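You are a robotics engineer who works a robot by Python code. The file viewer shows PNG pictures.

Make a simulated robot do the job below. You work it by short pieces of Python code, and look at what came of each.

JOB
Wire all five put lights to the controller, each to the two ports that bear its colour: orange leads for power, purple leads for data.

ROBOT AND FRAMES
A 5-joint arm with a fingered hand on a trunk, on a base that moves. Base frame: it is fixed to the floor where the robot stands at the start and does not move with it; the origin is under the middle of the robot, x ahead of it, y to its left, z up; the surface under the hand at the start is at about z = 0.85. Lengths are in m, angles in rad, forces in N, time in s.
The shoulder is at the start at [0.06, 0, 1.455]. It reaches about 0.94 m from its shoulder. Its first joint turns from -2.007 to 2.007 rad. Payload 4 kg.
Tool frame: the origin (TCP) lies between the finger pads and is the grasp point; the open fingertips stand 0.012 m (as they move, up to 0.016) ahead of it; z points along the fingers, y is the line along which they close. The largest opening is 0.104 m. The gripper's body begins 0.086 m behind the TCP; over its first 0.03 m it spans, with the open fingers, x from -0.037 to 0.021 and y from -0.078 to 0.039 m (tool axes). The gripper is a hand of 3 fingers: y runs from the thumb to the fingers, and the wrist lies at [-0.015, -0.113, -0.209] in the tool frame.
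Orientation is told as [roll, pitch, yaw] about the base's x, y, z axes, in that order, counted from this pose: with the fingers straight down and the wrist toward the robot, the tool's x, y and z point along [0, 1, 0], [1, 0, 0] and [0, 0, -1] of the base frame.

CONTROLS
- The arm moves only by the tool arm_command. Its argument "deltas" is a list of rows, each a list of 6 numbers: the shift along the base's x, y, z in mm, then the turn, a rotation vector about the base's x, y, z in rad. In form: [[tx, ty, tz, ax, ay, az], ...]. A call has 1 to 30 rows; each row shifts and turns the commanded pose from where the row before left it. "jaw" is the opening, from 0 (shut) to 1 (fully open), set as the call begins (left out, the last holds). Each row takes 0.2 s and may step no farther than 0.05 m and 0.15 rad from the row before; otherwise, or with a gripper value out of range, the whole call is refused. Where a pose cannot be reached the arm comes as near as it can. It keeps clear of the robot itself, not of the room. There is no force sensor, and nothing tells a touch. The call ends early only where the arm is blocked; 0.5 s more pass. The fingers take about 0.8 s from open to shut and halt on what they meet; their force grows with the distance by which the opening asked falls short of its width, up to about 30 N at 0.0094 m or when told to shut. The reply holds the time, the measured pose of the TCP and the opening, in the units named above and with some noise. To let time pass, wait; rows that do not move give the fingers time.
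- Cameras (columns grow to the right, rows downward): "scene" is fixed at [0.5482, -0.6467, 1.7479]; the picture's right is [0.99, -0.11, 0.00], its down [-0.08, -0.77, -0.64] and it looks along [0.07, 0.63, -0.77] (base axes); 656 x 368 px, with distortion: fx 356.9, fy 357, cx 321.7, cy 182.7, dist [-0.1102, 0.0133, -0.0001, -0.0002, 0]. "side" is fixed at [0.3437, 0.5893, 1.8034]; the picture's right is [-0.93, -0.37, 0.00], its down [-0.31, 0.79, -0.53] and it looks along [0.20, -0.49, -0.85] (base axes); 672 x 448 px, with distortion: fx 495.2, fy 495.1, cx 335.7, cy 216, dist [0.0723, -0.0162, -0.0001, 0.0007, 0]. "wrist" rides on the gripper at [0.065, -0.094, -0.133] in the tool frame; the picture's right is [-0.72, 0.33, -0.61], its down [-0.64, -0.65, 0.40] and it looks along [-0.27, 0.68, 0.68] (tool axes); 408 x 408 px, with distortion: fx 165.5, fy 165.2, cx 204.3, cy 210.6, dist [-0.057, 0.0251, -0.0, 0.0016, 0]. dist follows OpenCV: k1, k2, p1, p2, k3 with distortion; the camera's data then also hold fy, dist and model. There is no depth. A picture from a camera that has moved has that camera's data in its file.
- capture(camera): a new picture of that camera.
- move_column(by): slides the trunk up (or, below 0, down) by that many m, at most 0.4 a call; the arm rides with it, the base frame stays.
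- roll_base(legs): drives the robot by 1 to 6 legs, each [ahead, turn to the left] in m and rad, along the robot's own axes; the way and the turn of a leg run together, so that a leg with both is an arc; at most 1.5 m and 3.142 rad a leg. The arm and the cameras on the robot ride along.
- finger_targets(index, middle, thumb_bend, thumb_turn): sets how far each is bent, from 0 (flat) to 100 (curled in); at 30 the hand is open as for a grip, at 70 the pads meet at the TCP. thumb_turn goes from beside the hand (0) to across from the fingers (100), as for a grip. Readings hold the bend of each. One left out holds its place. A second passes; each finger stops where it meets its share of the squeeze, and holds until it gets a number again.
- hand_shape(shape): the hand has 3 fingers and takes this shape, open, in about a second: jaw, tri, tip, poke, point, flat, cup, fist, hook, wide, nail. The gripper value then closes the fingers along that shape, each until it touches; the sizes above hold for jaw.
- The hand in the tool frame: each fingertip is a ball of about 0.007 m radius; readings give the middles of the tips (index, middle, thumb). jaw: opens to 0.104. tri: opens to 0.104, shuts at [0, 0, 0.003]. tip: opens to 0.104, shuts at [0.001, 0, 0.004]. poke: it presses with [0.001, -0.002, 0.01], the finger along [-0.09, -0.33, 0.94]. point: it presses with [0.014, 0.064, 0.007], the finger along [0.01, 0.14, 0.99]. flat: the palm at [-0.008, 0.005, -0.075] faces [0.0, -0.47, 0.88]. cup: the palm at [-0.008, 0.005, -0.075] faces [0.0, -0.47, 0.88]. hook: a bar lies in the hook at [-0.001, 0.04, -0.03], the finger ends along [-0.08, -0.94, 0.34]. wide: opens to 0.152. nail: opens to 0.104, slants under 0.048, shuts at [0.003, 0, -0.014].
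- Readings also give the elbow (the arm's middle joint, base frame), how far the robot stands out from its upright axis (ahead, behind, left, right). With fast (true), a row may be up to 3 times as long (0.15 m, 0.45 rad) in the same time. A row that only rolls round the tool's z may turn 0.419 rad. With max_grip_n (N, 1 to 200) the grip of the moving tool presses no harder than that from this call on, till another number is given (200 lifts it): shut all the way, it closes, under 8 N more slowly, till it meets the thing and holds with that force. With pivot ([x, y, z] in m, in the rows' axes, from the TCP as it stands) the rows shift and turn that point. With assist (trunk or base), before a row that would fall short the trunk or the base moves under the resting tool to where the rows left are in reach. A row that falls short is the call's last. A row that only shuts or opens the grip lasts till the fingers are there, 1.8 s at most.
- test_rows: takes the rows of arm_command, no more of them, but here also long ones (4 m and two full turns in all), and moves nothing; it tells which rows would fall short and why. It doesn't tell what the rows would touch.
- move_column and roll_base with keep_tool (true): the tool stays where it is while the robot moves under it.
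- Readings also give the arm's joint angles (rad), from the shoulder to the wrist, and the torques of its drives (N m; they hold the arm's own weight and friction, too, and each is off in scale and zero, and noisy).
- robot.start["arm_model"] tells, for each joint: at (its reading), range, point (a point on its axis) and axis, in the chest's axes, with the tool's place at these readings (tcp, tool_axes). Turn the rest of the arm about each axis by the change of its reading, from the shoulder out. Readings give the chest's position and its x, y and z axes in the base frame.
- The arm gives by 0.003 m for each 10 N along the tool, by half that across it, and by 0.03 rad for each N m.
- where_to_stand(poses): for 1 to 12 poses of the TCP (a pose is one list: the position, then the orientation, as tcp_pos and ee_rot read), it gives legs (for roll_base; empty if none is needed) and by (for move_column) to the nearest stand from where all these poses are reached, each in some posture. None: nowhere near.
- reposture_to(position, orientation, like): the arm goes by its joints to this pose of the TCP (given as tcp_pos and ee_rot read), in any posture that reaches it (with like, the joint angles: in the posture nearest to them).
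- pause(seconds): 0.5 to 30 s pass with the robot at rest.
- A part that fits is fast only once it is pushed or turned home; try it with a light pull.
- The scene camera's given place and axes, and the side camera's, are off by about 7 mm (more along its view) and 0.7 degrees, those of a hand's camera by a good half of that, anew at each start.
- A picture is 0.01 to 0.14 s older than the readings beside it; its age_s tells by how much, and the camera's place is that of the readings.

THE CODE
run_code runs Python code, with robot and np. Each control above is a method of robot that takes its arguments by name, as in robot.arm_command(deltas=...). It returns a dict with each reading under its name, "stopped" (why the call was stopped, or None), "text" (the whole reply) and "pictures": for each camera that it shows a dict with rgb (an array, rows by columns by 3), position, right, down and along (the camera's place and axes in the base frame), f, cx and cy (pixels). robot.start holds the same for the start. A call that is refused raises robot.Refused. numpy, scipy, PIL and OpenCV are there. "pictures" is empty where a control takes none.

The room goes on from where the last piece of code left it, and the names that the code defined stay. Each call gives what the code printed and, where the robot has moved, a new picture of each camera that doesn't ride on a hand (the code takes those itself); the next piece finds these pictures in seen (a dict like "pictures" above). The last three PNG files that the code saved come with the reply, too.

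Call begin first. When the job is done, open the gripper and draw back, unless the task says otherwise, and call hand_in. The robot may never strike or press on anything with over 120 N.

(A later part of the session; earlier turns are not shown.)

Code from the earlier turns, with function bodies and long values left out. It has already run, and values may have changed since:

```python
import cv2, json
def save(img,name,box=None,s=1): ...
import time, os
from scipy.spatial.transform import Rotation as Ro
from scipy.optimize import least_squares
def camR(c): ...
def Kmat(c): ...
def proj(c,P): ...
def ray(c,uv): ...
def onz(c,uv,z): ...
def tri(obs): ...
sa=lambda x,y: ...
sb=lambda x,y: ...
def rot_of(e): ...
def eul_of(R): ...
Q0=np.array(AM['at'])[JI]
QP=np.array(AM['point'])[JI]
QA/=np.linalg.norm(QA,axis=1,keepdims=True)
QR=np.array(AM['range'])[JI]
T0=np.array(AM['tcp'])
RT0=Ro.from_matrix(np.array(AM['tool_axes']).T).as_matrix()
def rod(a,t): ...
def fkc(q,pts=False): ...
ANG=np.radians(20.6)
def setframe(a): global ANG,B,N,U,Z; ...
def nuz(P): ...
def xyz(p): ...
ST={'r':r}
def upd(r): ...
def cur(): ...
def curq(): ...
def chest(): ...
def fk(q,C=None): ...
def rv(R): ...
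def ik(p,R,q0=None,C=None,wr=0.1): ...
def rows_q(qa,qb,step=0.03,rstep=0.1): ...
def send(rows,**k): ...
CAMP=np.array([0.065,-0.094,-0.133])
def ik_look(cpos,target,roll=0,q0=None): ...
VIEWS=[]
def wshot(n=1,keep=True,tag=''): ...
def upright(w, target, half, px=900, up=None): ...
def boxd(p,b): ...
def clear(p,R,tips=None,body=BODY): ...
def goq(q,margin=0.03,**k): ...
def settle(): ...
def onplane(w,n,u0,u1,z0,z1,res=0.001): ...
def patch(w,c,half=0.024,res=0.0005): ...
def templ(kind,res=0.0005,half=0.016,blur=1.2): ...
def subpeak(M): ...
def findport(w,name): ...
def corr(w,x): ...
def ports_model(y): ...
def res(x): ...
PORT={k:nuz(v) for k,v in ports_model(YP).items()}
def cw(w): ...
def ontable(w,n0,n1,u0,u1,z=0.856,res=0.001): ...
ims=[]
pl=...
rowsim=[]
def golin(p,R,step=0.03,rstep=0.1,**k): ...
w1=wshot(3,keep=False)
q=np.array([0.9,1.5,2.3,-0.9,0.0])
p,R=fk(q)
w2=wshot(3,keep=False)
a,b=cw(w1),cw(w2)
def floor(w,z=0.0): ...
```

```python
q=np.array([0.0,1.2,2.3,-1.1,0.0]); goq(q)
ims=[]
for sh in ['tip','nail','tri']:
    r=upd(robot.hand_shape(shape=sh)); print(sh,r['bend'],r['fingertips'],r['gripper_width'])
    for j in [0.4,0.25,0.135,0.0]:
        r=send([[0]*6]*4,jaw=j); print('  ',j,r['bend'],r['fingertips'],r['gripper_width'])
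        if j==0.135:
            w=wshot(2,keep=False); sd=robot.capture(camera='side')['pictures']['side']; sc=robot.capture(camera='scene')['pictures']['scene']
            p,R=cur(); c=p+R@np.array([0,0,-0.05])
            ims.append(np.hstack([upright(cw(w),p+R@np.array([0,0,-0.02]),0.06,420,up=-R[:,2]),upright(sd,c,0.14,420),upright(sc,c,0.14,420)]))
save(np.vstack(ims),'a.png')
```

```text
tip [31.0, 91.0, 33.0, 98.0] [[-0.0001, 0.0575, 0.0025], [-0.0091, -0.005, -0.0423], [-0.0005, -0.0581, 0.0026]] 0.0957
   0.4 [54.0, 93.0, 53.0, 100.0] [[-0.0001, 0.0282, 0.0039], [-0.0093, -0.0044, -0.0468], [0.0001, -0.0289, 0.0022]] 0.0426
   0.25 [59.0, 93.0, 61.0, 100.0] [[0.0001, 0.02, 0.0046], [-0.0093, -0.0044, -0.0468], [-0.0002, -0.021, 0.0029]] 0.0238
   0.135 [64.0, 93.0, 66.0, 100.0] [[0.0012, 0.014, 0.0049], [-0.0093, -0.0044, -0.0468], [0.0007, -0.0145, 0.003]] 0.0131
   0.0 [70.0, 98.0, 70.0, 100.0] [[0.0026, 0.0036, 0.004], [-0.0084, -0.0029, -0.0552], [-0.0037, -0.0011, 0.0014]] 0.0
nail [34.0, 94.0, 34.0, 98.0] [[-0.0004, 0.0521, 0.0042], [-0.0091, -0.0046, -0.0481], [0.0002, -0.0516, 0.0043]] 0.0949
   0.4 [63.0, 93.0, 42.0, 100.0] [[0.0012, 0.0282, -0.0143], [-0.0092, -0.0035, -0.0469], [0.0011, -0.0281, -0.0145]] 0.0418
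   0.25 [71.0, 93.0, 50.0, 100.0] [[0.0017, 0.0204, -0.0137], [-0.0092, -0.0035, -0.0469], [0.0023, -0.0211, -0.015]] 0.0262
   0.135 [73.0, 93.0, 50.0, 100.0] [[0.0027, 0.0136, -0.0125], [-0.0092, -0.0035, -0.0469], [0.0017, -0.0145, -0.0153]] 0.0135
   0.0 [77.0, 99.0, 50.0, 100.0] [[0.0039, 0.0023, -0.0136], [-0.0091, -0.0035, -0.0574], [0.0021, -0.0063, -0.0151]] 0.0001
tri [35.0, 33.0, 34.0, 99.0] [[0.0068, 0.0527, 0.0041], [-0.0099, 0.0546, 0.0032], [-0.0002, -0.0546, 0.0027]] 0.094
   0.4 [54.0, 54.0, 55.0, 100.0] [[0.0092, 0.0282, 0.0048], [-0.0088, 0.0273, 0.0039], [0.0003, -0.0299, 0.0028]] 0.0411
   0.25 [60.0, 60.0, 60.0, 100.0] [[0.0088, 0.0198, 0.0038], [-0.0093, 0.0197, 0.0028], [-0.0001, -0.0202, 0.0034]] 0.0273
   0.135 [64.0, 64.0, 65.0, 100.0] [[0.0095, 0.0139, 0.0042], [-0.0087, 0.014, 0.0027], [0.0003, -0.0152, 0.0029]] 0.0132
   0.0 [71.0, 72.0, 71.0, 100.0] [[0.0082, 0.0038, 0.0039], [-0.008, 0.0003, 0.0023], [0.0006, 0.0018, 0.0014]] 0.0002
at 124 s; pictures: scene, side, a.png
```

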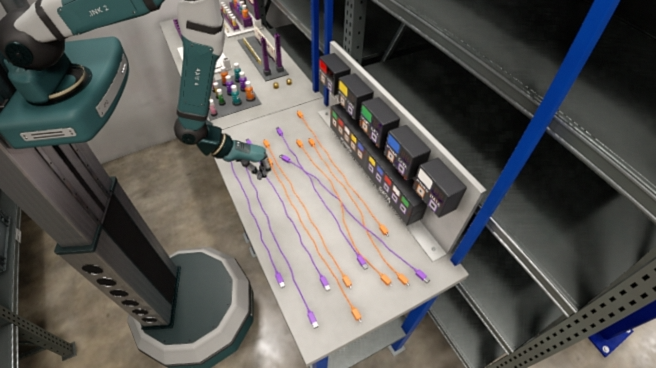

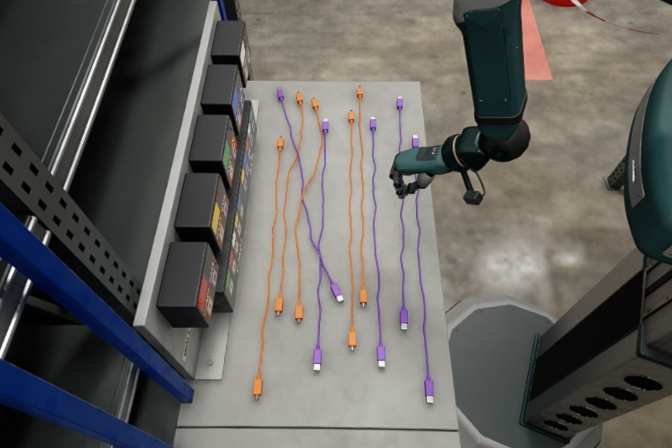

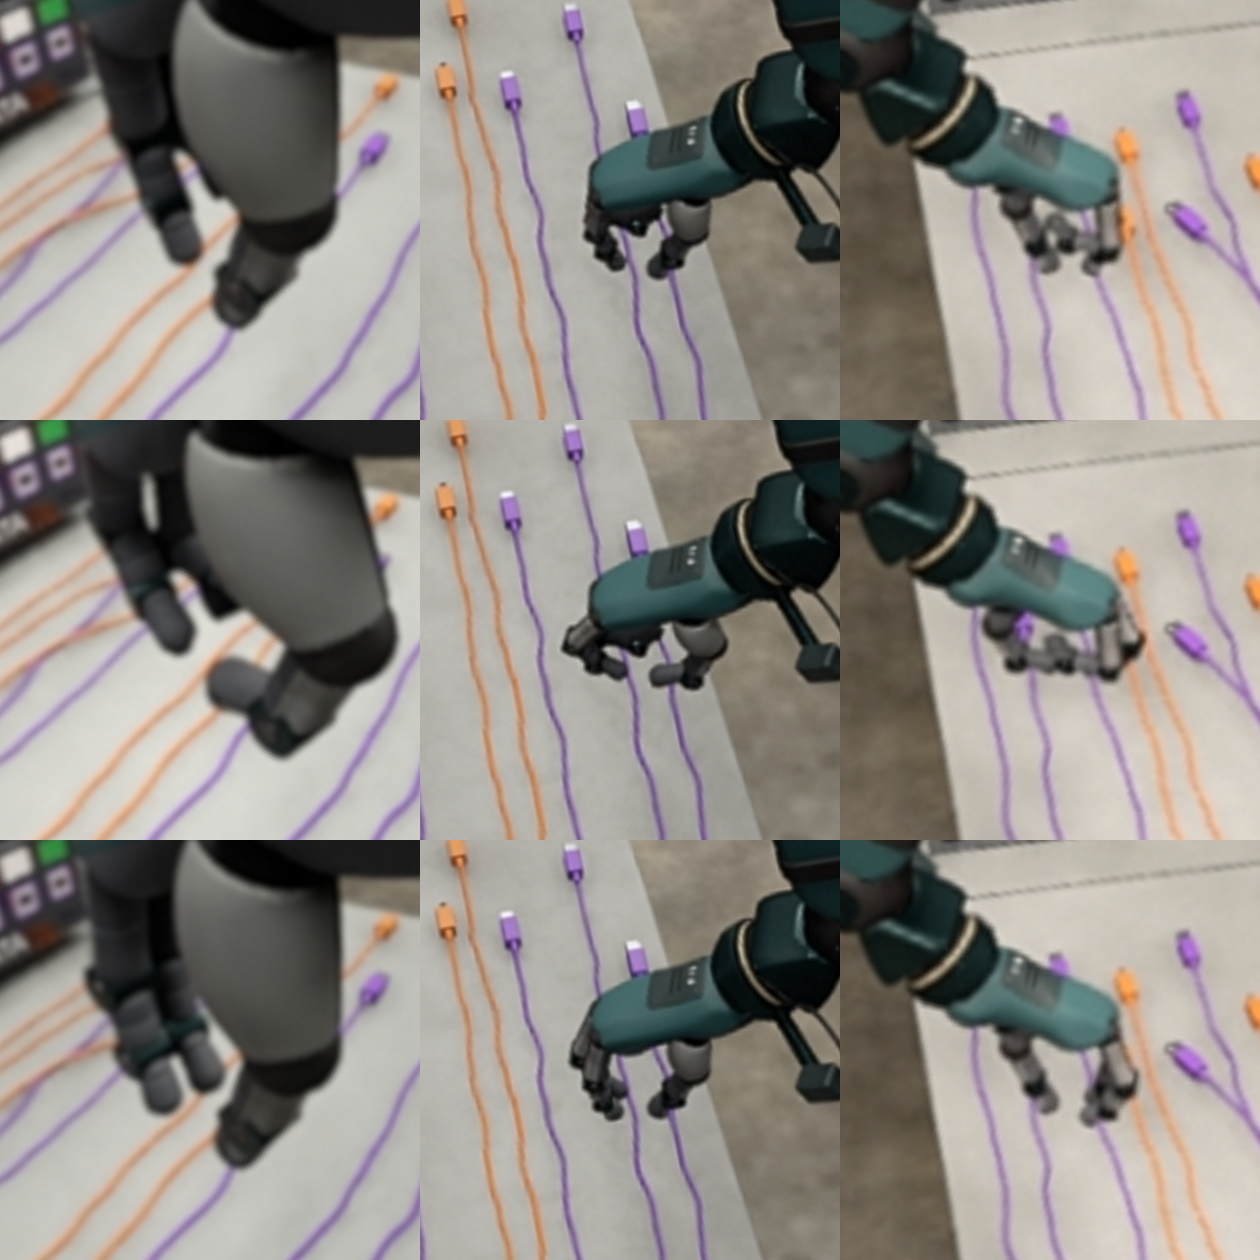

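```python
def Rz(a): return rod(np.array([0,0,1.]),a)
def plugframe(yaw,pitch=0,roll=0):
    # columns p,l,k in the base frame; yaw counted from the board's normal
    return Rz(ANG+yaw)@rod(np.array([0,1.,0]),-pitch)@rod(np.array([1.,0,0]),roll)
def gripR(t,side=1,beta=0):
    # tool axes in the plug frame. side=+1: plug toward +x of the tool (fingers on the plug's right)
    z=np.array([np.sin(t),0,-np.cos(t)]); y=np.array([0,-side,0.]); x=np.cross(y,z)
    return np.array([x,y,z]).T@rod(np.array([1.,0,0]),beta)
PC=np.array([0.0008,0,0.004])   # middle between the pinching tips, tool frame
def chest_at(n,u,h,z=1.4539): return xyz([n,u,z]),Rz(ANG+h)
WR=RT0.T@(QP[3]-T0); AX=RT0.T@QA[4]
def stand_for(p,R,nb,h,zc):
    w=nuz(p+R@WR); a=nuz(R@AX); psi=np.arctan(a[1]/a[0])
    ns=nb+0.06*np.cos(h); us=w[1]-(w[0]-ns)*np.tan(psi); ub=us-0.06*np.sin(h)
    return ub,psi,np.hypot(w[0]-ns,w[1]-us),w[2]
for t in [45,50,55,60]:
  for be in [0,7,14]:
    R=plugframe(0)@gripR(np.radians(t),1,np.radians(be)); p=xyz([0.733,0,0.922])-R@PC
    print(t,be,[np.round(stand_for(p,R,nb,h,1.2),3) for nb,h in [(0.03,-np.pi/2),(0.05,-0.7)]],clear(p,R,tips=[[0,0,0.004]]))
print(np.linalg.norm(QP[2]-QP[1]),np.linalg.norm(QP[3]-QP[2]))
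for q4 in [0.035,0.2,0.4,0.6]:
    P=fkc(np.array([0,1.5,q4,0,0]),True)[2]; print(q4,np.linalg.norm(P[3]-P[1]))
```

```text
45 0 [array([ 0.75 , -0.817,  0.791,  1.062]), array([ 0.658, -0.817,  0.694,  1.062])] (np.float64(0.0046), 'ctrl', 8)
45 7 [array([ 0.581, -0.685,  0.687,  1.07 ]), array([ 0.506, -0.685,  0.602,  1.07 ])] (np.float64(0.0046), 'ctrl', 8)
45 14 [array([ 0.434, -0.541,  0.614,  1.077]), array([ 0.373, -0.541,  0.537,  1.077])] (np.float64(0.0046), 'ctrl', 8)
50 0 [array([ 0.694, -0.777,  0.743,  1.047]), array([ 0.608, -0.777,  0.65 ,  1.047])] (np.float64(0.0045), 'ctrl', 8)
50 7 [array([ 0.538, -0.646,  0.651,  1.055]), array([ 0.467, -0.646,  0.569,  1.055])] (np.float64(0.0045), 'ctrl', 8)
50 14 [array([ 0.403, -0.506,  0.587,  1.061]), array([ 0.345, -0.506,  0.511,  1.061])] (np.float64(0.0045), 'ctrl', 8)
55 0 [array([ 0.651, -0.744,  0.705,  1.031]), array([ 0.569, -0.744,  0.616,  1.031])] (np.float64(0.0045), 'ctrl', 8)
55 7 [array([ 0.505, -0.614,  0.623,  1.038]), array([ 0.438, -0.614,  0.542,  1.038])] (np.float64(0.0045), 'ctrl', 8)
55 14 [array([ 0.378, -0.478,  0.565,  1.043]), array([ 0.323, -0.478,  0.491,  1.043])] (np.float64(0.0045), 'ctrl', 8)
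60 0 [array([ 0.617, -0.716,  0.677,  1.015]), array([ 0.539, -0.716,  0.589,  1.015])] (np.float64(0.0044), 'ctrl', 8)
60 7 [array([ 0.48 , -0.588,  0.601,  1.021]), array([ 0.414, -0.588,  0.521,  1.021])] (np.float64(0.0044), 'ctrl', 8)
60 14 [array([ 0.36 , -0.456,  0.548,  1.025]), array([ 0.306, -0.456,  0.475,  1.025])] (np.float64(0.0044), 'ctrl', 8)
0.3413557821393978 0.35654902888663154
0.035 0.6950902315924926
0.2 0.697885909167389
0.4 0.6949136888667697
0.6 0.6850014770305121
at 124 s; pictures: none, as the robot has not moved
```

```python
DIM={'P':dict(L=0.027,W=0.014,H=0.012,tl=0.009,tw=0.0055,th=0.0055),'D':dict(L=0.028,W=0.014,H=0.011,tl=0.010,tw=0.011,th=0.0065)}
def boxfaces(x0,x1,w,h):
    V=np.array([[x,y,z] for x in(x0,x1) for y in(-w/2,w/2) for z in(-h/2,h/2)])
    F=[([0,1,3,2],[-1,0,0]),([4,6,7,5],[1,0,0]),([0,4,5,1],[0,-1,0]),([2,3,7,6],[0,1,0]),([0,2,6,4],[0,0,-1]),([1,5,7,3],[0,0,1])]
    return [(V[i],np.array(n,float)) for i,n in F]
def cyl(x0,x1,r0,r1,n=12):
    a=np.arange(n)*2*np.pi/n
    return np.r_[np.c_[np.full(n,x0),r0*np.cos(a),r0*np.sin(a)],np.c_[np.full(n,x1),r1*np.cos(a),r1*np.sin(a)]]
def parts(kind,d):
    # origin: the body's middle; x toward the tip
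    L=d['L']/2
    tip=('box',boxfaces(L,L+d['tl'],d['tw'],d['th']),7) if kind=='D' else ('hull',np.r_[cyl(L,L+d['tl']-0.001,d['tw']/2,d['tw']/2),cyl(L,L+d['tl'],0.001,d['tw']/2-0.001)],7)
    return [('hull',cyl(-L-0.010,-L-0.02,0.0018,0.0018),13),('hull',cyl(-L,-L-0.010,0.0035,0.0025),13),('box',boxfaces(-L,L,d['W'],d['H']),1),tip]
SS=8
def render(c,p,R,kind,d,roi,sig=0.85,extra=None):
    x0,y0,x1,y1=roi; lab=np.zeros(((y1-y0)*SS,(x1-x0)*SS),np.uint8)
    eye=R.T@(c['position']-p); PR=parts(kind,d); L=d['L']/2
    order=[0,1,3,2] if abs(eye[0])<=L else ([3,2,1,0] if eye[0]<0 else [0,1,2,3])
    def pix(V): return np.round(((proj(c,p+V@R.T)-[x0,y0]+0.5)*SS-0.5)*16).astype(np.int32)
    for i in order:
        ty,G,l=PR[i]
        if ty=='box':
            for j,(V,n) in enumerate(G):
                if (eye-V[0])@n>0: cv2.fillConvexPoly(lab,pix(V),l+j,8,4)
        else: cv2.fillConvexPoly(lab,cv2.convexHull(pix(G)),l,8,4)
    M=[]
    for l in range(14):
        m=(lab==l)
        if l and not m.any(): M.append(np.zeros((y1-y0,x1-x0),np.float32)); continue
        m=cv2.resize(m.astype(np.float32),(x1-x0,y1-y0),interpolation=cv2.INTER_AREA); M.append(cv2.GaussianBlur(m,(0,0),sig))
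    return np.array(M)
def keypts(kind,d):
    L=d['L']/2; return np.array([[x,y,z] for x in(-L-0.008,L+d['tl']) for y in(-d['W']/2,d['W']/2) for z in(-d['H']/2,d['H']/2)])
def roi_of(c,p,R,kind,d,m=5):
    uv=proj(c,p+keypts(kind,d)@R.T); H,W=c['rgb'].shape[:2]
    return (int(max(0,uv[:,0].min()-m)),int(max(0,uv[:,1].min()-m)),int(min(W,uv[:,0].max()+m+1)),int(min(H,uv[:,1].max()+m+1)))
def weight_of(c,p,R,kind,d,roi,m=3.0,mask=None):
    x0,y0,x1,y1=roi; w=np.zeros((y1-y0,x1-x0),np.uint8)
    uv=np.round(proj(c,p+keypts(kind,d)@R.T)-[x0,y0]).astype(np.int32); cv2.fillConvexPoly(w,cv2.convexHull(uv),1)
    w=(cv2.distanceTransform(1-w,cv2.DIST_L2,3)<=m).astype(np.float32)
    if mask is not None: w*=1-mask[y0:y1,x0:x1]
    return w
def resid(c,p,R,kind,d,roi,w,full=False,sig=0.85):
    x0,y0,x1,y1=roi; I=np.asarray(c['rgb'],np.float32)[y0:y1,x0:x1]; M=render(c,p,R,kind,d,roi,sig)
    yy,xx=np.mgrid[-1:1:(y1-y0)*1j,-1:1:(x1-x0)*1j]
    A=np.concatenate([M,[M[0]*xx,M[0]*yy]]).reshape(16,-1).T; s=w.ravel()>0
    As=A[s]; Is=I.reshape(-1,3)[s]; mu=Is.mean(0)
    co=np.linalg.solve(As.T@As+0.02*np.eye(16),As.T@(Is-mu))
    if full: return I,(A@co+mu).reshape(I.shape)
    e=As@co+mu-Is; y=e.mean(1,keepdims=True)
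    return (e-0.5*y).ravel()/10
def lm(f,x,steps,it=12,tol=0.02):
    x=np.array(x,float); steps=np.array(steps,float); r=f(x); lam=1e-3
    for k in range(it):
        J=np.array([(f(x+np.eye(len(x))[i]*steps[i])-f(x-np.eye(len(x))[i]*steps[i]))/2 for i in range(len(x))]).T
        H=J.T@J; g=J.T@r; ok=False
        for _ in range(6):
            dx=-np.linalg.solve(H+lam*np.diag(np.diag(H))+1e-9*np.eye(len(x)),g); dx=dx/max(1,np.abs(dx).max()/8); r2=f(x+dx*steps)
            if r2@r2<r@r: x=x+dx*steps; r=r2; lam/=3; ok=True; break
            lam=max(lam*8,0.01)
        if not ok or np.abs(dx).max()<tol: break
    return x,np.sqrt(np.mean(r**2)),H
ZT=0.85
def fit_table(cs,n,u,yaw,kind,masks=None,rounds=2,zt=None):
    d=DIM[kind]; x=np.array([n,u,yaw]); zt=ZT if zt is None else zt
    pose=lambda x:(xyz([x[0],x[1],zt+d['H']/2]),plugframe(x[2]))
    for k in range(rounds):
        S=[]
        for i,c in enumerate(cs):
            roi=roi_of(c,*pose(x),kind,d,7); S.append((c,roi,weight_of(c,*pose(x),kind,d,roi,5 if k==0 else 3,None if masks is None else masks[i])))
        x,e,H=lm(lambda x:np.concatenate([resid(c,*pose(x),kind,d,roi,w) for c,roi,w in S]),x,[0.0003,0.0003,0.02])
    return x,e
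V3=[cw(w) for w in VIEWS[11:14]]
init={'p5L':('D',0.577,0.14,90),'o6L':('P',0.511,0.107,90),'o7L':('P',0.488,0.018,90),'XL':('D',0.544,0.008,115),'o3L':('P',0.616,0.054,90)}
t0=time.time()
for k,(kind,n,u,y) in init.items():
    for c in V3:
        x,e=fit_table([c],n,u,np.radians(y),kind); print(k,x[:2],np.degrees(x[2]).round(1),round(e,2))
print(time.time()-t0)
```

```text
p5L [0.5765 0.14  ] 89.2 0.72
p5L [0.5765 0.1396] 89.3 0.75
p5L [0.5785 0.1408] 87.5 0.94
o6L [0.5108 0.1057] 89.7 0.5
o6L [0.5111 0.1054] 89.8 0.61
o6L [0.5131 0.1064] 90.7 0.92
o7L [0.4883 0.0184] 90.1 0.59
o7L [0.4885 0.0186] 90.1 0.71
o7L [0.4907 0.0198] 90.4 0.89
XL [0.5435 0.0055] 115.9 0.44
XL [0.5435 0.0059] 116.6 0.5
XL [0.5457 0.0089] 122.3 1.2
o3L [0.6156 0.0528] 91.6 0.79
o3L [0.6153 0.0526] 93.0 0.78
o3L [0.6171 0.054 ] 90.4 0.99
4.724106073379517
at 124 s; pictures: none, as the robot has not moved
```

```python
def fit_dims(kind,items):
    keys=['L','W','H','tl','tw']+(['th'] if kind=='D' else [])
    d0=dict(DIM[kind]); S=[]; X=[]
    for c,(n,u,y) in items:
        x,e=fit_table([c],n,u,np.radians(y),kind); X.append(x)
        p,R=xyz([x[0],x[1],ZT+d0['H']/2]),plugframe(x[2]); roi=roi_of(c,p,R,kind,d0,7); S.append((c,roi,weight_of(c,p,R,kind,d0,roi,3)))
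    X=np.array(X); dv=np.array([d0[k] for k in keys]+[0.85])
    def mk(v):
        d=dict(d0); d.update(zip(keys,v[:-1])); 
        if kind=='P': d['th']=d['tw']
        return d
    def one(i,x,v): 
        d=mk(v); c,roi,w=S[i]; return resid(c,xyz([x[0],x[1],ZT+d['H']/2]),plugframe(x[2]),kind,d,roi,w,sig=v[-1])
    for it in range(3):
        dv,e,H=lm(lambda v:np.concatenate([one(i,X[i],v) for i in range(len(S))]),dv,[0.0003]*len(keys)+[0.05],it=5)
        for i in range(len(S)): X[i]=lm(lambda x:one(i,x,dv),X[i],[0.0003,0.0003,0.02],it=4)[0]
    print(kind,dict(zip(keys+['sig'],dv.round(4))),e)
    d=mk(dv); out=[]
    for i,(c,roi,w) in enumerate(S):
        I,M=resid(c,xyz([X[i][0],X[i][1],ZT+d['H']/2]),plugframe(X[i][2]),kind,d,roi,w,True,dv[-1])
        out.append(np.vstack([cv2.resize(np.clip(a,0,255),(220,220),interpolation=cv2.INTER_CUBIC) for a in (I,M)]))
    return d,np.clip(np.hstack(out),0,255)
dP,iP=fit_dims('P',[(c,v) for c in V3 for v in [(0.511,0.1057,90),(0.4885,0.0186,90)]])
dD,iD=fit_dims('D',[(c,(0.5765,0.14,90)) for c in V3]+[(c,(0.5435,0.0055,116)) for c in V3[:2]]+[(V3[0],(0.456,0.133,90))])
save(np.vstack([iP,iD]),'a.png')
```

```text
P {'L': np.float64(0.0273), 'W': np.float64(0.0141), 'H': np.float64(0.0118), 'tl': np.float64(0.008), 'tw': np.float64(0.0091), 'sig': np.float64(1.4576)} 0.6543654261502913
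D {'L': np.float64(0.0274), 'W': np.float64(0.0141), 'H': np.float64(0.0109), 'tl': np.float64(0.0108), 'tw': np.float64(0.0121), 'th': np.float64(0.0072), 'sig': np.float64(1.2154)} 0.6277901629429958
at 124 s; pictures: a.png
```

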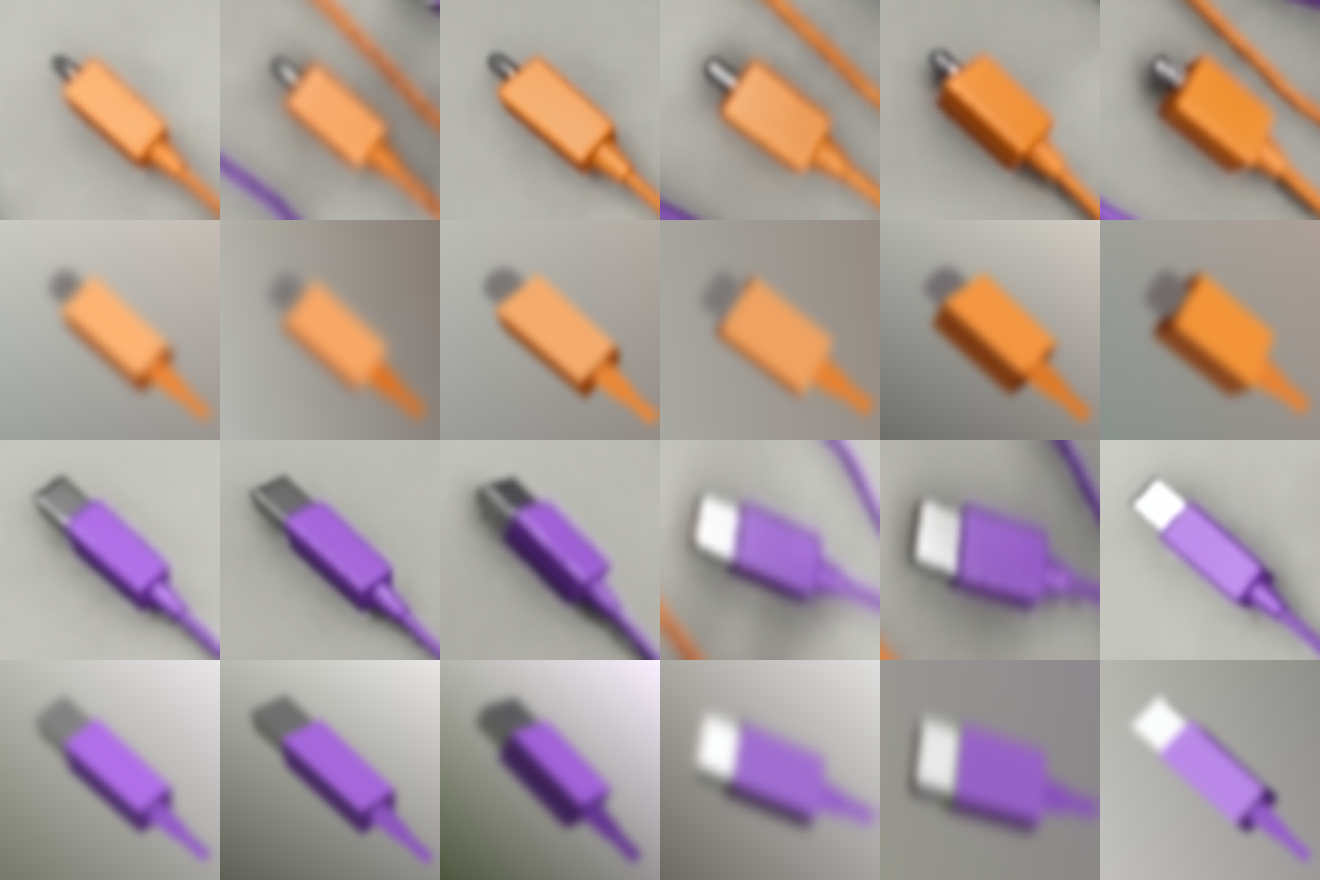

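```python
DIM={'P':dict(L=0.0275,W=0.014,H=0.0118,tl=0.009,tw=0.0058,th=0.0058),'D':dict(L=0.0275,W=0.014,H=0.011,tl=0.0105,tw=0.0118,th=0.0068)}
def ik_pos(p,pitch,roll,C=None,q0=None,pt=PC):
    # pinch point at p; pitch = slope of the roll axis below level (pi/2: straight down); roll = last joint
    C=C or chest(); q0=curq() if q0 is None else q0
    def f(q):
        pp,R=fk(q,C); s=(q[1]-Q0[1])+(q[2]-Q0[2])+(q[3]-Q0[3])+np.arcsin(-QA[4][2])
        return np.r_[pp+R@pt-p,0.2*(s-pitch),0.2*(q[4]-roll)]
    s=least_squares(f,np.clip(q0,QR[:,0]+1e-3,QR[:,1]-1e-3),bounds=(QR[:,0],QR[:,1])); return s.x,np.linalg.norm(s.fun)
r=upd(robot.hand_shape(shape='tip'))
q,e=ik_pos(xyz([0.42,0.0,1.0]),np.pi/2,0); print(q,e); goq(q,jaw=0.3)
print(nuz(cur()[1]@AX))
r=upd(robot.move_column(by=-0.15,keep_tool=True)); print(r['text'])
```

```text
[-0.3843  1.069   1.9327  0.1398  0.    ] 2.4644508424972315e-14
[-0.0052 -0.0009 -1.    ]
clock: 132.5
tcp_pos: [0.3946, 0.1509, 1.0035]
ee_rot: [0.0, 0.647, 0.385]
gripper_width: 0.0317
shape: tip
bend: [58.0, 93.0, 58.0, 100.0]
fingertips: [[-0.0001, 0.0228, 0.0041], [-0.0089, -0.0039, -0.0466], [0.0002, -0.0229, 0.0035]]
joint angles: [-0.384, 0.651, 0.0, 2.108, 0.0, 0.384, -0.002]
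joint torques: [-0.43, -15.18, -0.33, -4.14, 0.16, -0.22, 0.08]
elbow: [0.2777, 0.0882, 1.5569]
trunk travel left (down, up): [-0.818, 0.172]
robot x, y, heading: [-0.0034, -0.0019, -0.002]
stands out: [0.489, 0.286, 0.326, 0.326]
chest position: [0.001, -0.0005, 1.3077]
chest axes: [[1.0, 0.0, -0.0001], [0.0, 1.0, -0.0001], [0.0001, 0.0001, 1.0]]
at 132 s; pictures: scene, side
```

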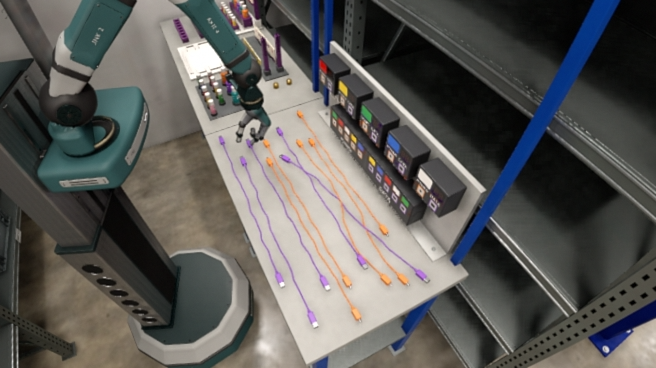

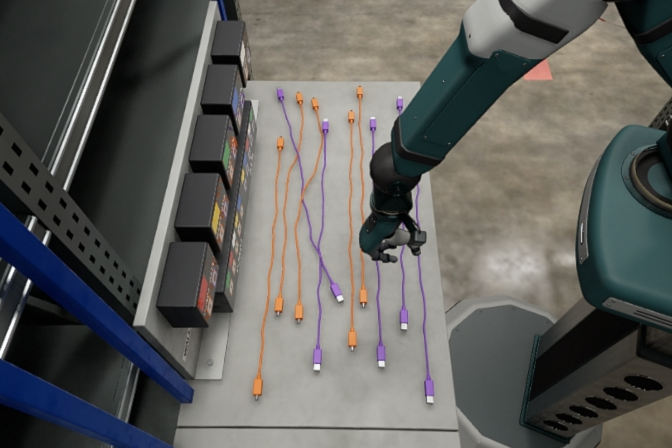

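```python
for z in [1.1,1.15,1.2]:
    print(z,onz(seen['scene'],[[140,90],[112,188],[45,185],[148,115]],z)[:,:2].tolist(),onz(seen['side'],[[578,290],[625,128],[660,330]],z)[:,:2].round(3).tolist())
def base():
    c,A=chest(); p=nuz(c); return p[0],p[1],(np.arctan2(A[1,0],A[0,0])-ANG+np.pi)%(2*np.pi)-np.pi
print(base())
t0=ST['r']['clock']
r=upd(robot.roll_base(legs=[[0,float(np.pi/2-base()[2])]],keep_tool=True)); print(r['text']); print(base())
```

```text
1.1 [[0.07825017063608708, 0.3229785624921042], [0.09956354112976307, -0.07643083187002286], [-0.0873197566946512, -0.047066524454164926], [0.13279564041505926, 0.1925888417349031]] [[0.118, 0.169], [0.083, -0.191], [0.005, 0.189]]
1.15 [[0.11451732832739064, 0.24814613754287584], [0.13418589480087245, -0.1204398740161855], [-0.038275169822090005, -0.09334168077040461], [0.1648533931226484, 0.12781890488238723]] [[0.134, 0.198], [0.102, -0.136], [0.029, 0.217]]
1.2 [[0.15078448601869437, 0.17331371259364703], [0.168808248471982, -0.1644489161623483], [0.01076941705047163, -0.1396168370866444], [0.1969111458302376, 0.06304896802987114]] [[0.15, 0.228], [0.12, -0.08], [0.053, 0.246]]
(np.float64(0.0007533750717996332), np.float64(-0.0008260907947622328), np.float64(-0.36775624261838313))
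clock: 148.4
tcp_pos: [0.3944, 0.1503, 1.0022]
ee_rot: [0.0, 0.647, 0.382]
gripper_width: 0.0317
shape: tip
bend: [58.0, 93.0, 58.0, 100.0]
fingertips: [[-0.0001, 0.0228, 0.0041], [-0.0089, -0.0039, -0.0466], [0.0002, -0.0229, 0.0035]]
joint angles: [1.733, 0.75, 0.0, 1.883, 0.0, 0.511, -0.178]
joint torques: [0.0, -17.96, 0.05, -3.66, 0.11, -0.16, 0.06]
elbow: [0.2321, 0.1083, 1.531]
trunk travel left (down, up): [-0.82, 0.17]
robot x, y, heading: [-0.0003, -0.0002, 1.935]
stands out: [0.286, 0.286, 0.326, 0.51]
chest position: [0.0011, -0.0008, 1.3077]
chest axes: [[-0.3567, 0.9342, 0.0001], [-0.9342, -0.3567, 0.0001], [0.0002, 0.0, 1.0]]
(np.float64(0.0007388319272071133), np.float64(-0.0011419839680746062), np.float64(1.567779994267954))
at 148 s; pictures: scene, side
```

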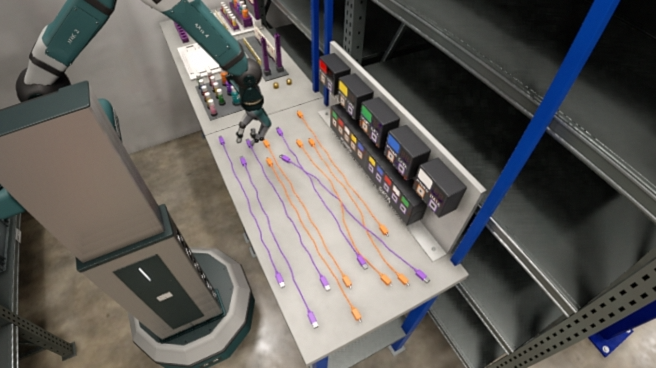

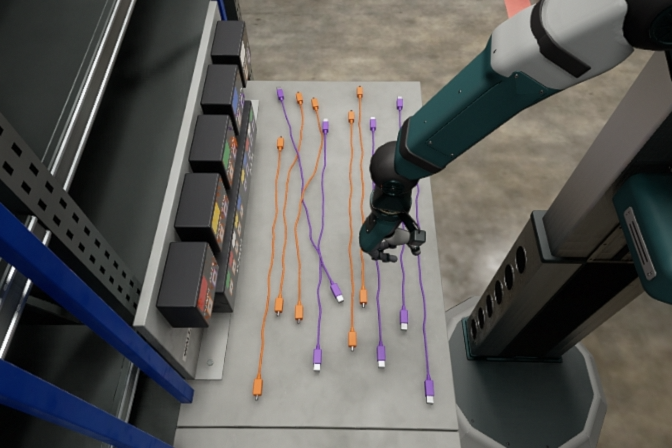

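```python
def wrap(a): return (a+np.pi)%(2*np.pi)-np.pi
def roll(legs,keep=True):
    r=upd(robot.roll_base(legs=[[float(a),float(b)] for a,b in legs],keep_tool=keep)); return r
def j1_for(n,u,h,P):
    s=np.array([n+0.06*np.cos(h),u+0.06*np.sin(h)]); d=P[:2]-s; return wrap(h-np.arctan2(d[1],d[0])),np.hypot(*d)
def goto(n,u,h,keep=True):
    assert n<=0.036 and -1.1<u<0.72
    n0,u0,h0=base(); L=np.hypot(n-n0,u-u0); p,R=cur(); W=nuz(p+R@WR)
    if L>0.004:
        a=np.arctan2(u-u0,n-n0); opts=[]
        for sg,hh in [(1,a),(-1,wrap(a+np.pi))]:
            js=[j1_for(n0+(n-n0)*s,u0+(u-u0)*s,hh,W) for s in np.linspace(0,1,8)]
            ok=(not keep) or max(abs(j[0]) for j in js)<1.92
            opts.append((not ok,abs(hh-h0)+abs(h-hh),sg,hh))
        bad,_,sg,hh=min(opts)
        if bad: print('no way with the hand kept',opts); return False
        if abs(hh-h0)>0.004:
            if roll([[0,hh-h0]],keep)['stopped']: return False
        if L>0.3 and abs(hh-base()[2])>0.012: roll([[0,hh-base()[2]]],keep)
        if roll([[sg*L,0]],keep)['stopped']: return False
    d=h-base()[2]
    if abs(d)>0.004:
        if roll([[0,d]],keep)['stopped']: return False
    return True
def pick_pose(n,u,yaw,t,side=1,back=0.002,zc=0.008,beta=0):
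    F=plugframe(yaw); R=F@gripR(t,side,beta); c=xyz([n,u,ZT+zc])-back*F[:,0]; return c-R@PC,R
p,R=pick_pose(0.6155,0.0527,np.radians(92),np.radians(45))
print(stand_for(p,R,0.02,0.5,1.3))
ub=stand_for(p,R,0.02,0.5,1.3)[0]
q,e=ik_pos(xyz([0.42,-0.12,1.0]),np.pi/2,0); print(q,e); 
p0,R0_=cur()
roll([[-0.2,0]]); print(base())
q,e=ik_pos(xyz([0.42,-0.12,1.0]),np.pi/2,0); goq(q)
print(goto(0.02,ub,0.5),base(),ST['r']['clock'])
print(ik(p+[0,0,0.04],R,q0=np.array([-0.3,1.2,1.0,-0.5,0.8])))
```

```text
(np.float64(-0.581933101437862), np.float64(0.7885384512118759), np.float64(0.617481401276296), np.float64(0.9976177781994049))
[ 1.9548  0.8036  1.7655  0.5724 -0.0215] 0.02293933556857268
(np.float64(0.0009387232796398267), np.float64(-0.2003324456961584), np.float64(1.5733514497904624))
True (np.float64(0.020641566695845645), np.float64(-0.5789305016358536), np.float64(0.5084170404287582)) 173.3
(array([-0.2777,  1.5895,  0.7712, -0.1899,  1.0277]), np.float64(2.1352000632482034e-05), np.float64(0.00209302127006859))
at 173 s; pictures: scene, side
```

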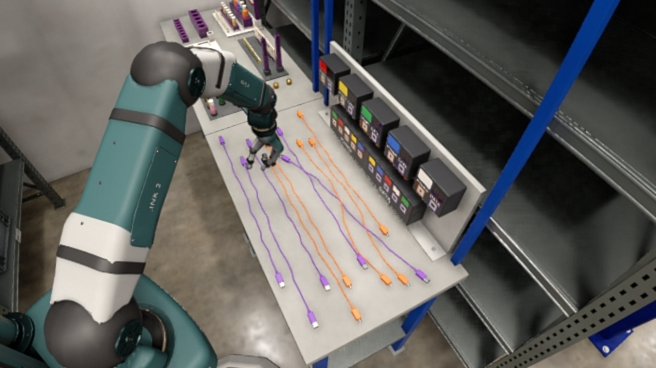

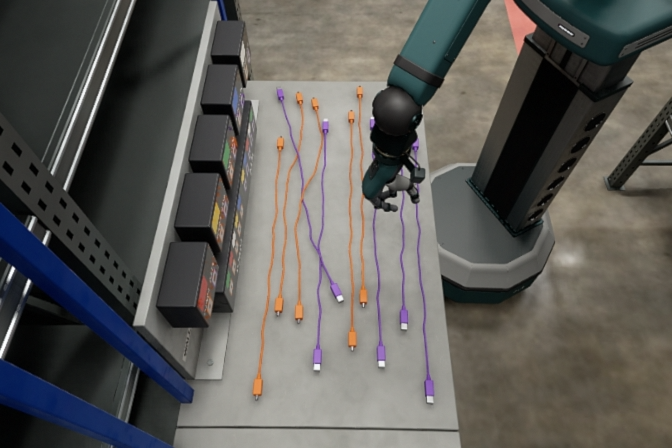

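```python
def ikp(c,R,pt=PC,q0=None,C=None,W=np.ones(3),F=np.eye(3)):
    # the tool's point pt exactly at c, the orientation as near to R as five joints allow (weights W in the frame F)
    q0=curq() if q0 is None else q0; C=C or chest()
    def f(q):
        pp,RR=fk(q,C); return np.r_[pp+RR@pt-c,0.01*W*(F.T@rv(RR@R.T))]
    s=least_squares(f,np.clip(q0,QR[:,0]+1e-3,QR[:,1]-1e-3),bounds=(QR[:,0],QR[:,1]),xtol=1e-10,ftol=1e-12,gtol=1e-12)
    pp,RR=fk(s.x,C); return s.x,np.linalg.norm(pp+RR@pt-c),F.T@rv(RR@R.T)
def line_rows(c1,R1,pt=PC,step=0.02,rstep=0.08,W=np.ones(3),F=np.eye(3)):
    # from the measured pose; the model's own offset is taken out
    q=curq(); pm,Rm=fk(q); c0m=pm+Rm@pt; p,R=cur(); c0=p+R@pt
    d=c1-c0; w=rv(R1@Rm.T); n=int(max(1,np.ceil(np.linalg.norm(d)/step),np.ceil(np.linalg.norm(w)/rstep)))
    P=[(pm,Rm)]; emax=0
    for i in range(1,n+1):
        q,e,er=ikp(c0m+d*i/n,Ro.from_rotvec(w*i/n).as_matrix()@Rm,pt,q,None,W,F); P.append(fk(q)); emax=max(emax,e)
    rows=[np.r_[(P[i+1][0]-P[i][0])*1000,rv(P[i+1][1]@P[i][1].T)] for i in range(n)]
    return rows,P,emax,er
def goline(c1,R1,pt=PC,step=0.02,margin=-1,W=np.ones(3),F=np.eye(3),hold=0,**k):
    rows,P,e,er=line_rows(c1,R1,pt,step,W=W,F=F)
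    if e>0.002: raise RuntimeError('out of reach %.4f'%e)
    c=min(clear(*x) for x in P[1:])
    if c[0]<margin: raise RuntimeError('too close %s'%(c,))
    return send(rows+[np.zeros(6)]*hold,**k)
def pinch():
    p,R=cur(); return p+R@PC
def overlay(c,p,R,kind,half=0.035,px=500,up=None,extra=(),at=None):
    tgt=p+R[:,0]*0.008 if at is None else at
    im=upright(c,tgt,half,px,up).astype(np.uint8).copy()
    d=tgt-c['position']; L=np.linalg.norm(d); d/=L; rt=np.cross(d,Z if up is None else up); rt/=np.linalg.norm(rt); dn=np.cross(d,rt)
    def pr(P):
        X=np.atleast_2d(P)-c['position']; s=L/(X@d); return np.round((np.c_[X@rt*s,X@dn*s]+half)/(2*half)*(px-1)*16).astype(np.int32)
    dd=DIM[kind]; eye=R.T@(c['position']-p); Lh=dd['L']/2
    for G in (boxfaces(-Lh,Lh,dd['W'],dd['H']),boxfaces(Lh,Lh+dd['tl'],dd['tw'],dd['th'])):
        for V,n in G:
            if (eye-V[0])@n>0: cv2.polylines(im,[pr(p+V@R.T)],True,(0,255,0),1,cv2.LINE_AA,4)
    for P,col in extra:
        u=pr(P)
        if len(u)==1: cv2.circle(im,tuple(int(v) for v in u[0]),40,col,-1,cv2.LINE_AA,4)
        else: cv2.polylines(im,[u],True,col,1,cv2.LINE_AA,4)
    return im
def tips_world():
    p,R=cur(); return p+np.array(ST['r']['fingertips'])@R.T
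q,e,er=ikp(p+R@PC+[0,0,0.04],R,q0=np.array([-0.3,1.2,1.0,-0.5,0.8])); print(q,e,er)
goq(q,margin=0.02,jaw=0.27); settle(); w=cw(wshot(3))
x,e=fit_table([w],0.6155,0.0527,np.radians(92),'P'); print(x,e,nuz(pinch()),ST['r']['gripper_width'])
a=overlay(w,xyz([x[0],x[1],ZT+0.006]),plugframe(x[2]),'P',0.06,816,extra=[(t,(255,0,0)) for t in tips_world()])
save(np.hstack([cv2.resize(w['rgb'],None,fx=2,fy=2),a]),'a.png')
```

```text
[-0.2777  1.5895  0.7712 -0.1899  1.0277] 2.1431679712040365e-07 [-0.0005 -0.0011 -0.0017]
[0.61   0.0507 1.4683] 1.4726822514268318 [0.6142 0.0491 0.8991] 0.0293
at 177 s; pictures: scene, side, a.png
```

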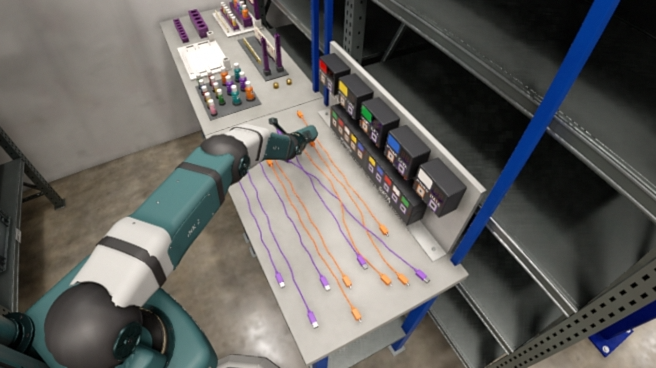

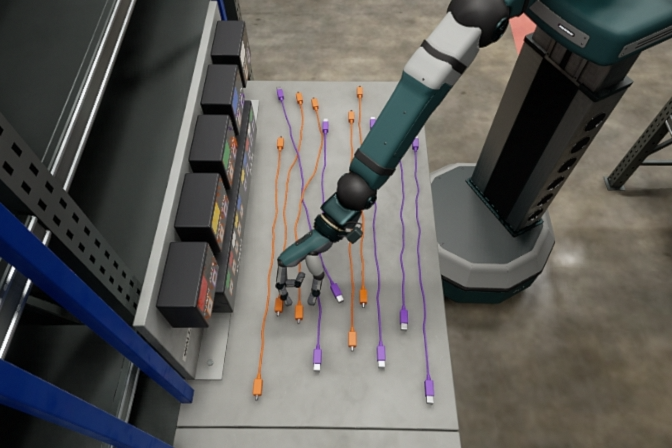

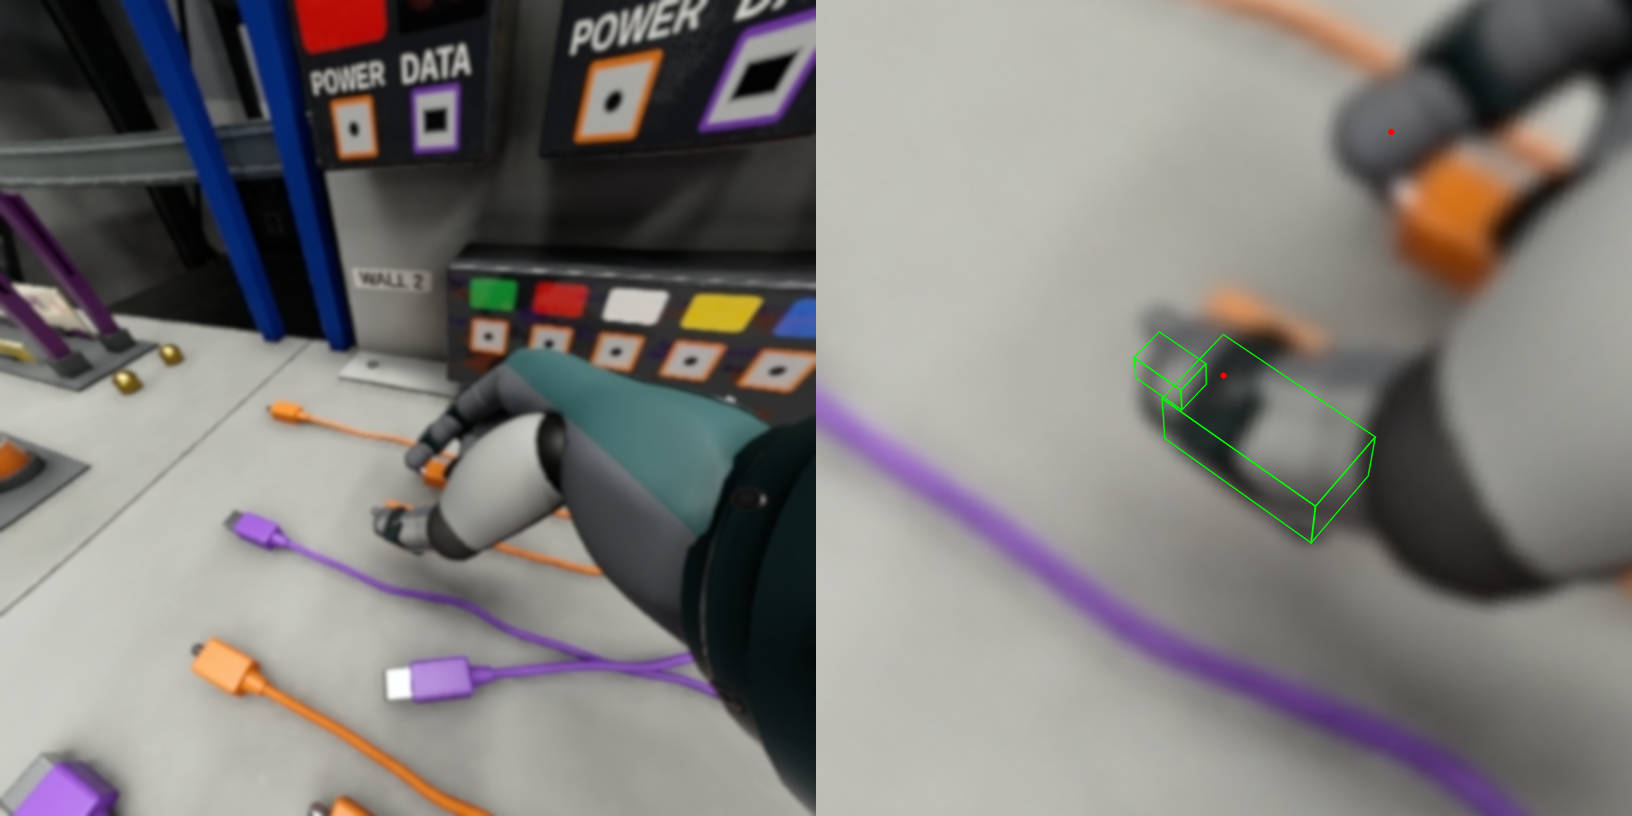

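```python
def resid(c,p,R,kind,d,roi,w,full=False,sig=1.0,lum=0.25):
    x0,y0,x1,y1=roi; I=np.asarray(c['rgb'],np.float32)[y0:y1,x0:x1]; M=render(c,p,R,kind,d,roi,sig)
    yy,xx=np.mgrid[-1:1:(y1-y0)*1j,-1:1:(x1-x0)*1j]
    A=np.concatenate([M,[M[0]*xx,M[0]*yy]]).reshape(16,-1).T; s=w.ravel()>0
    As=A[s]; Is=I.reshape(-1,3)[s]; mu=Is.mean(0)
    co=np.linalg.solve(As.T@As+0.02*np.eye(16),As.T@(Is-mu))
    if full: return I,(A@co+mu).reshape(I.shape)
    e=As@co+mu-Is; y=e.mean(1,keepdims=True)
    e=(e-(1-lum)*y).ravel()/10
    return e/(1+(e/1.5)**2)**0.25
F=plugframe(np.radians(92)); Rg=R
c=xyz([0.6155,0.0527,0.858])
goline(c-0.035*F[:,0]+[0,0,0.025],Rg,margin=0.005); settle(); w=cw(wshot(3))
x,e=fit_table([w],0.6155,0.0527,np.radians(92),'P'); print(x,e,nuz(pinch()),ST['r']['gripper_width'])
a=overlay(w,xyz([x[0],x[1],ZT+0.006]),plugframe(x[2]),'P',0.06,600,extra=[(t,(255,0,0)) for t in tips_world()])
save(a,'a.png')
def port_obs(w,thr=0.9):
    out=[]
    for k in PORT:
        f=findport(w,k)
        if f and f[1]>thr: out.append((k,proj(w,xyz(f[0]))[0],f[1],(f[0]-PORT[k])*1000))
    return out
for o in port_obs(w): print(o)
```

```text
[0.6188 0.0541 1.6106] 0.47559371007798656 [0.6172 0.0174 0.881 ] 0.0293
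('LP_red', array([147.5114,  49.7209]), np.float32(0.97083706), array([ 0.    ,  3.7291, -1.2851]))
('LD_red', array([185.8822,  44.3762]), np.float32(0.95678973), array([ 0.    ,  3.4798, -1.1048]))
('CP_green', array([220.6433, 156.8934]), np.float32(0.96470165), array([ 0.    ,  2.8307, -1.3451]))
('CP_red', array([250.01  , 159.6922]), np.float32(0.96835774), array([ 0.    ,  2.8972, -1.3354]))
('CP_white', array([282.6747, 162.7177]), np.float32(0.9720502), array([ 0.    ,  2.5925, -0.9544]))
('CP_yellow', array([318.5721, 166.3419]), np.float32(0.9793225), array([ 0.    ,  2.392 , -0.8413]))
('CP_blue', array([358.8617, 170.2289]), np.float32(0.9771986), array([ 0.    ,  2.1878, -0.6841]))
at 178 s; pictures: scene, side, a.png
```

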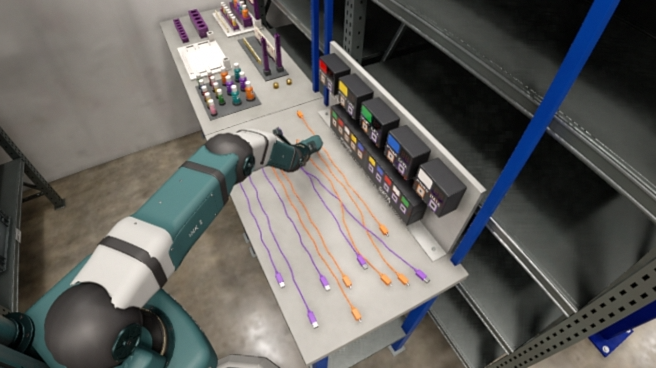

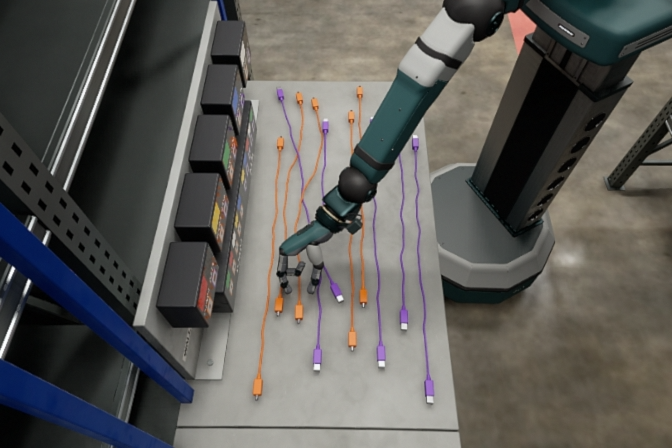

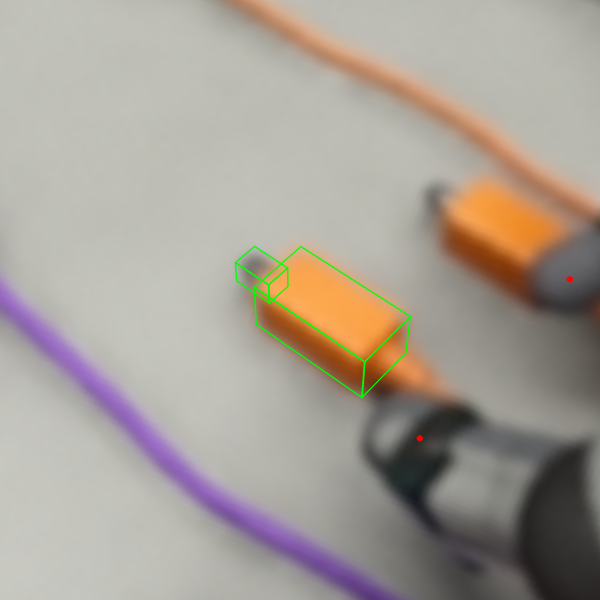

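```python
goline(pinch()+[0,0,0.07],cur()[1])
plan=[([0.55,-0.05,0.97],0.7,1.0),([0.62,-0.10,0.99],0.4,1.5),([0.66,-0.2,1.0],0.3,0.6),([0.66,-0.33,0.98],0.5,0.0),([0.66,-0.4,0.99],0.5,1.0),([0.62,-0.42,0.95],0.6,1.8),([0.60,-0.3,0.95],0.7,-0.8),([0.55,-0.35,0.95],0.9,-1.5),
      ([0.52,-0.2,0.95],0.8,2.2),([0.5,-0.05,0.93],0.9,0.3),([0.52,0.0,0.93],0.9,1.6),([0.45,-0.15,1.05],0.6,0.8),([0.6,-0.5,0.93],0.9,0.3),([0.5,-0.52,0.92],1.2,0.8)]
for c,pi_,ro in plan:
    q,e=ik_pos(xyz(c),pi_,ro)
    if e>0.003: print('skip',c,e); continue
    r=goq(q,margin=0.025)
    if r is None: continue
    settle(); wshot(2)
print(len(VIEWS))
PLUGS={'p5L':('D',0.5765,0.14,89),'o6L':('P',0.511,0.1057,90),'o7L':('P',0.4885,0.0186,90),'XL':('D',0.5435,0.0057,116),'o3L':('P',0.6155,0.0527,92),'o2L':('P',0.656,0.039,88),'p8L':('D',0.456,0.133,90),'p9L':('D',0.409,0.061,90),'o1L':('P',0.684,0.196,90)}
save(np.vstack([ontable(cw(w),0.32,0.76,0.28,-0.62,res=0.0008) for w in VIEWS[-2:]]),'a.png')
```

```text
30
at 231 s; pictures: scene, side, a.png
```

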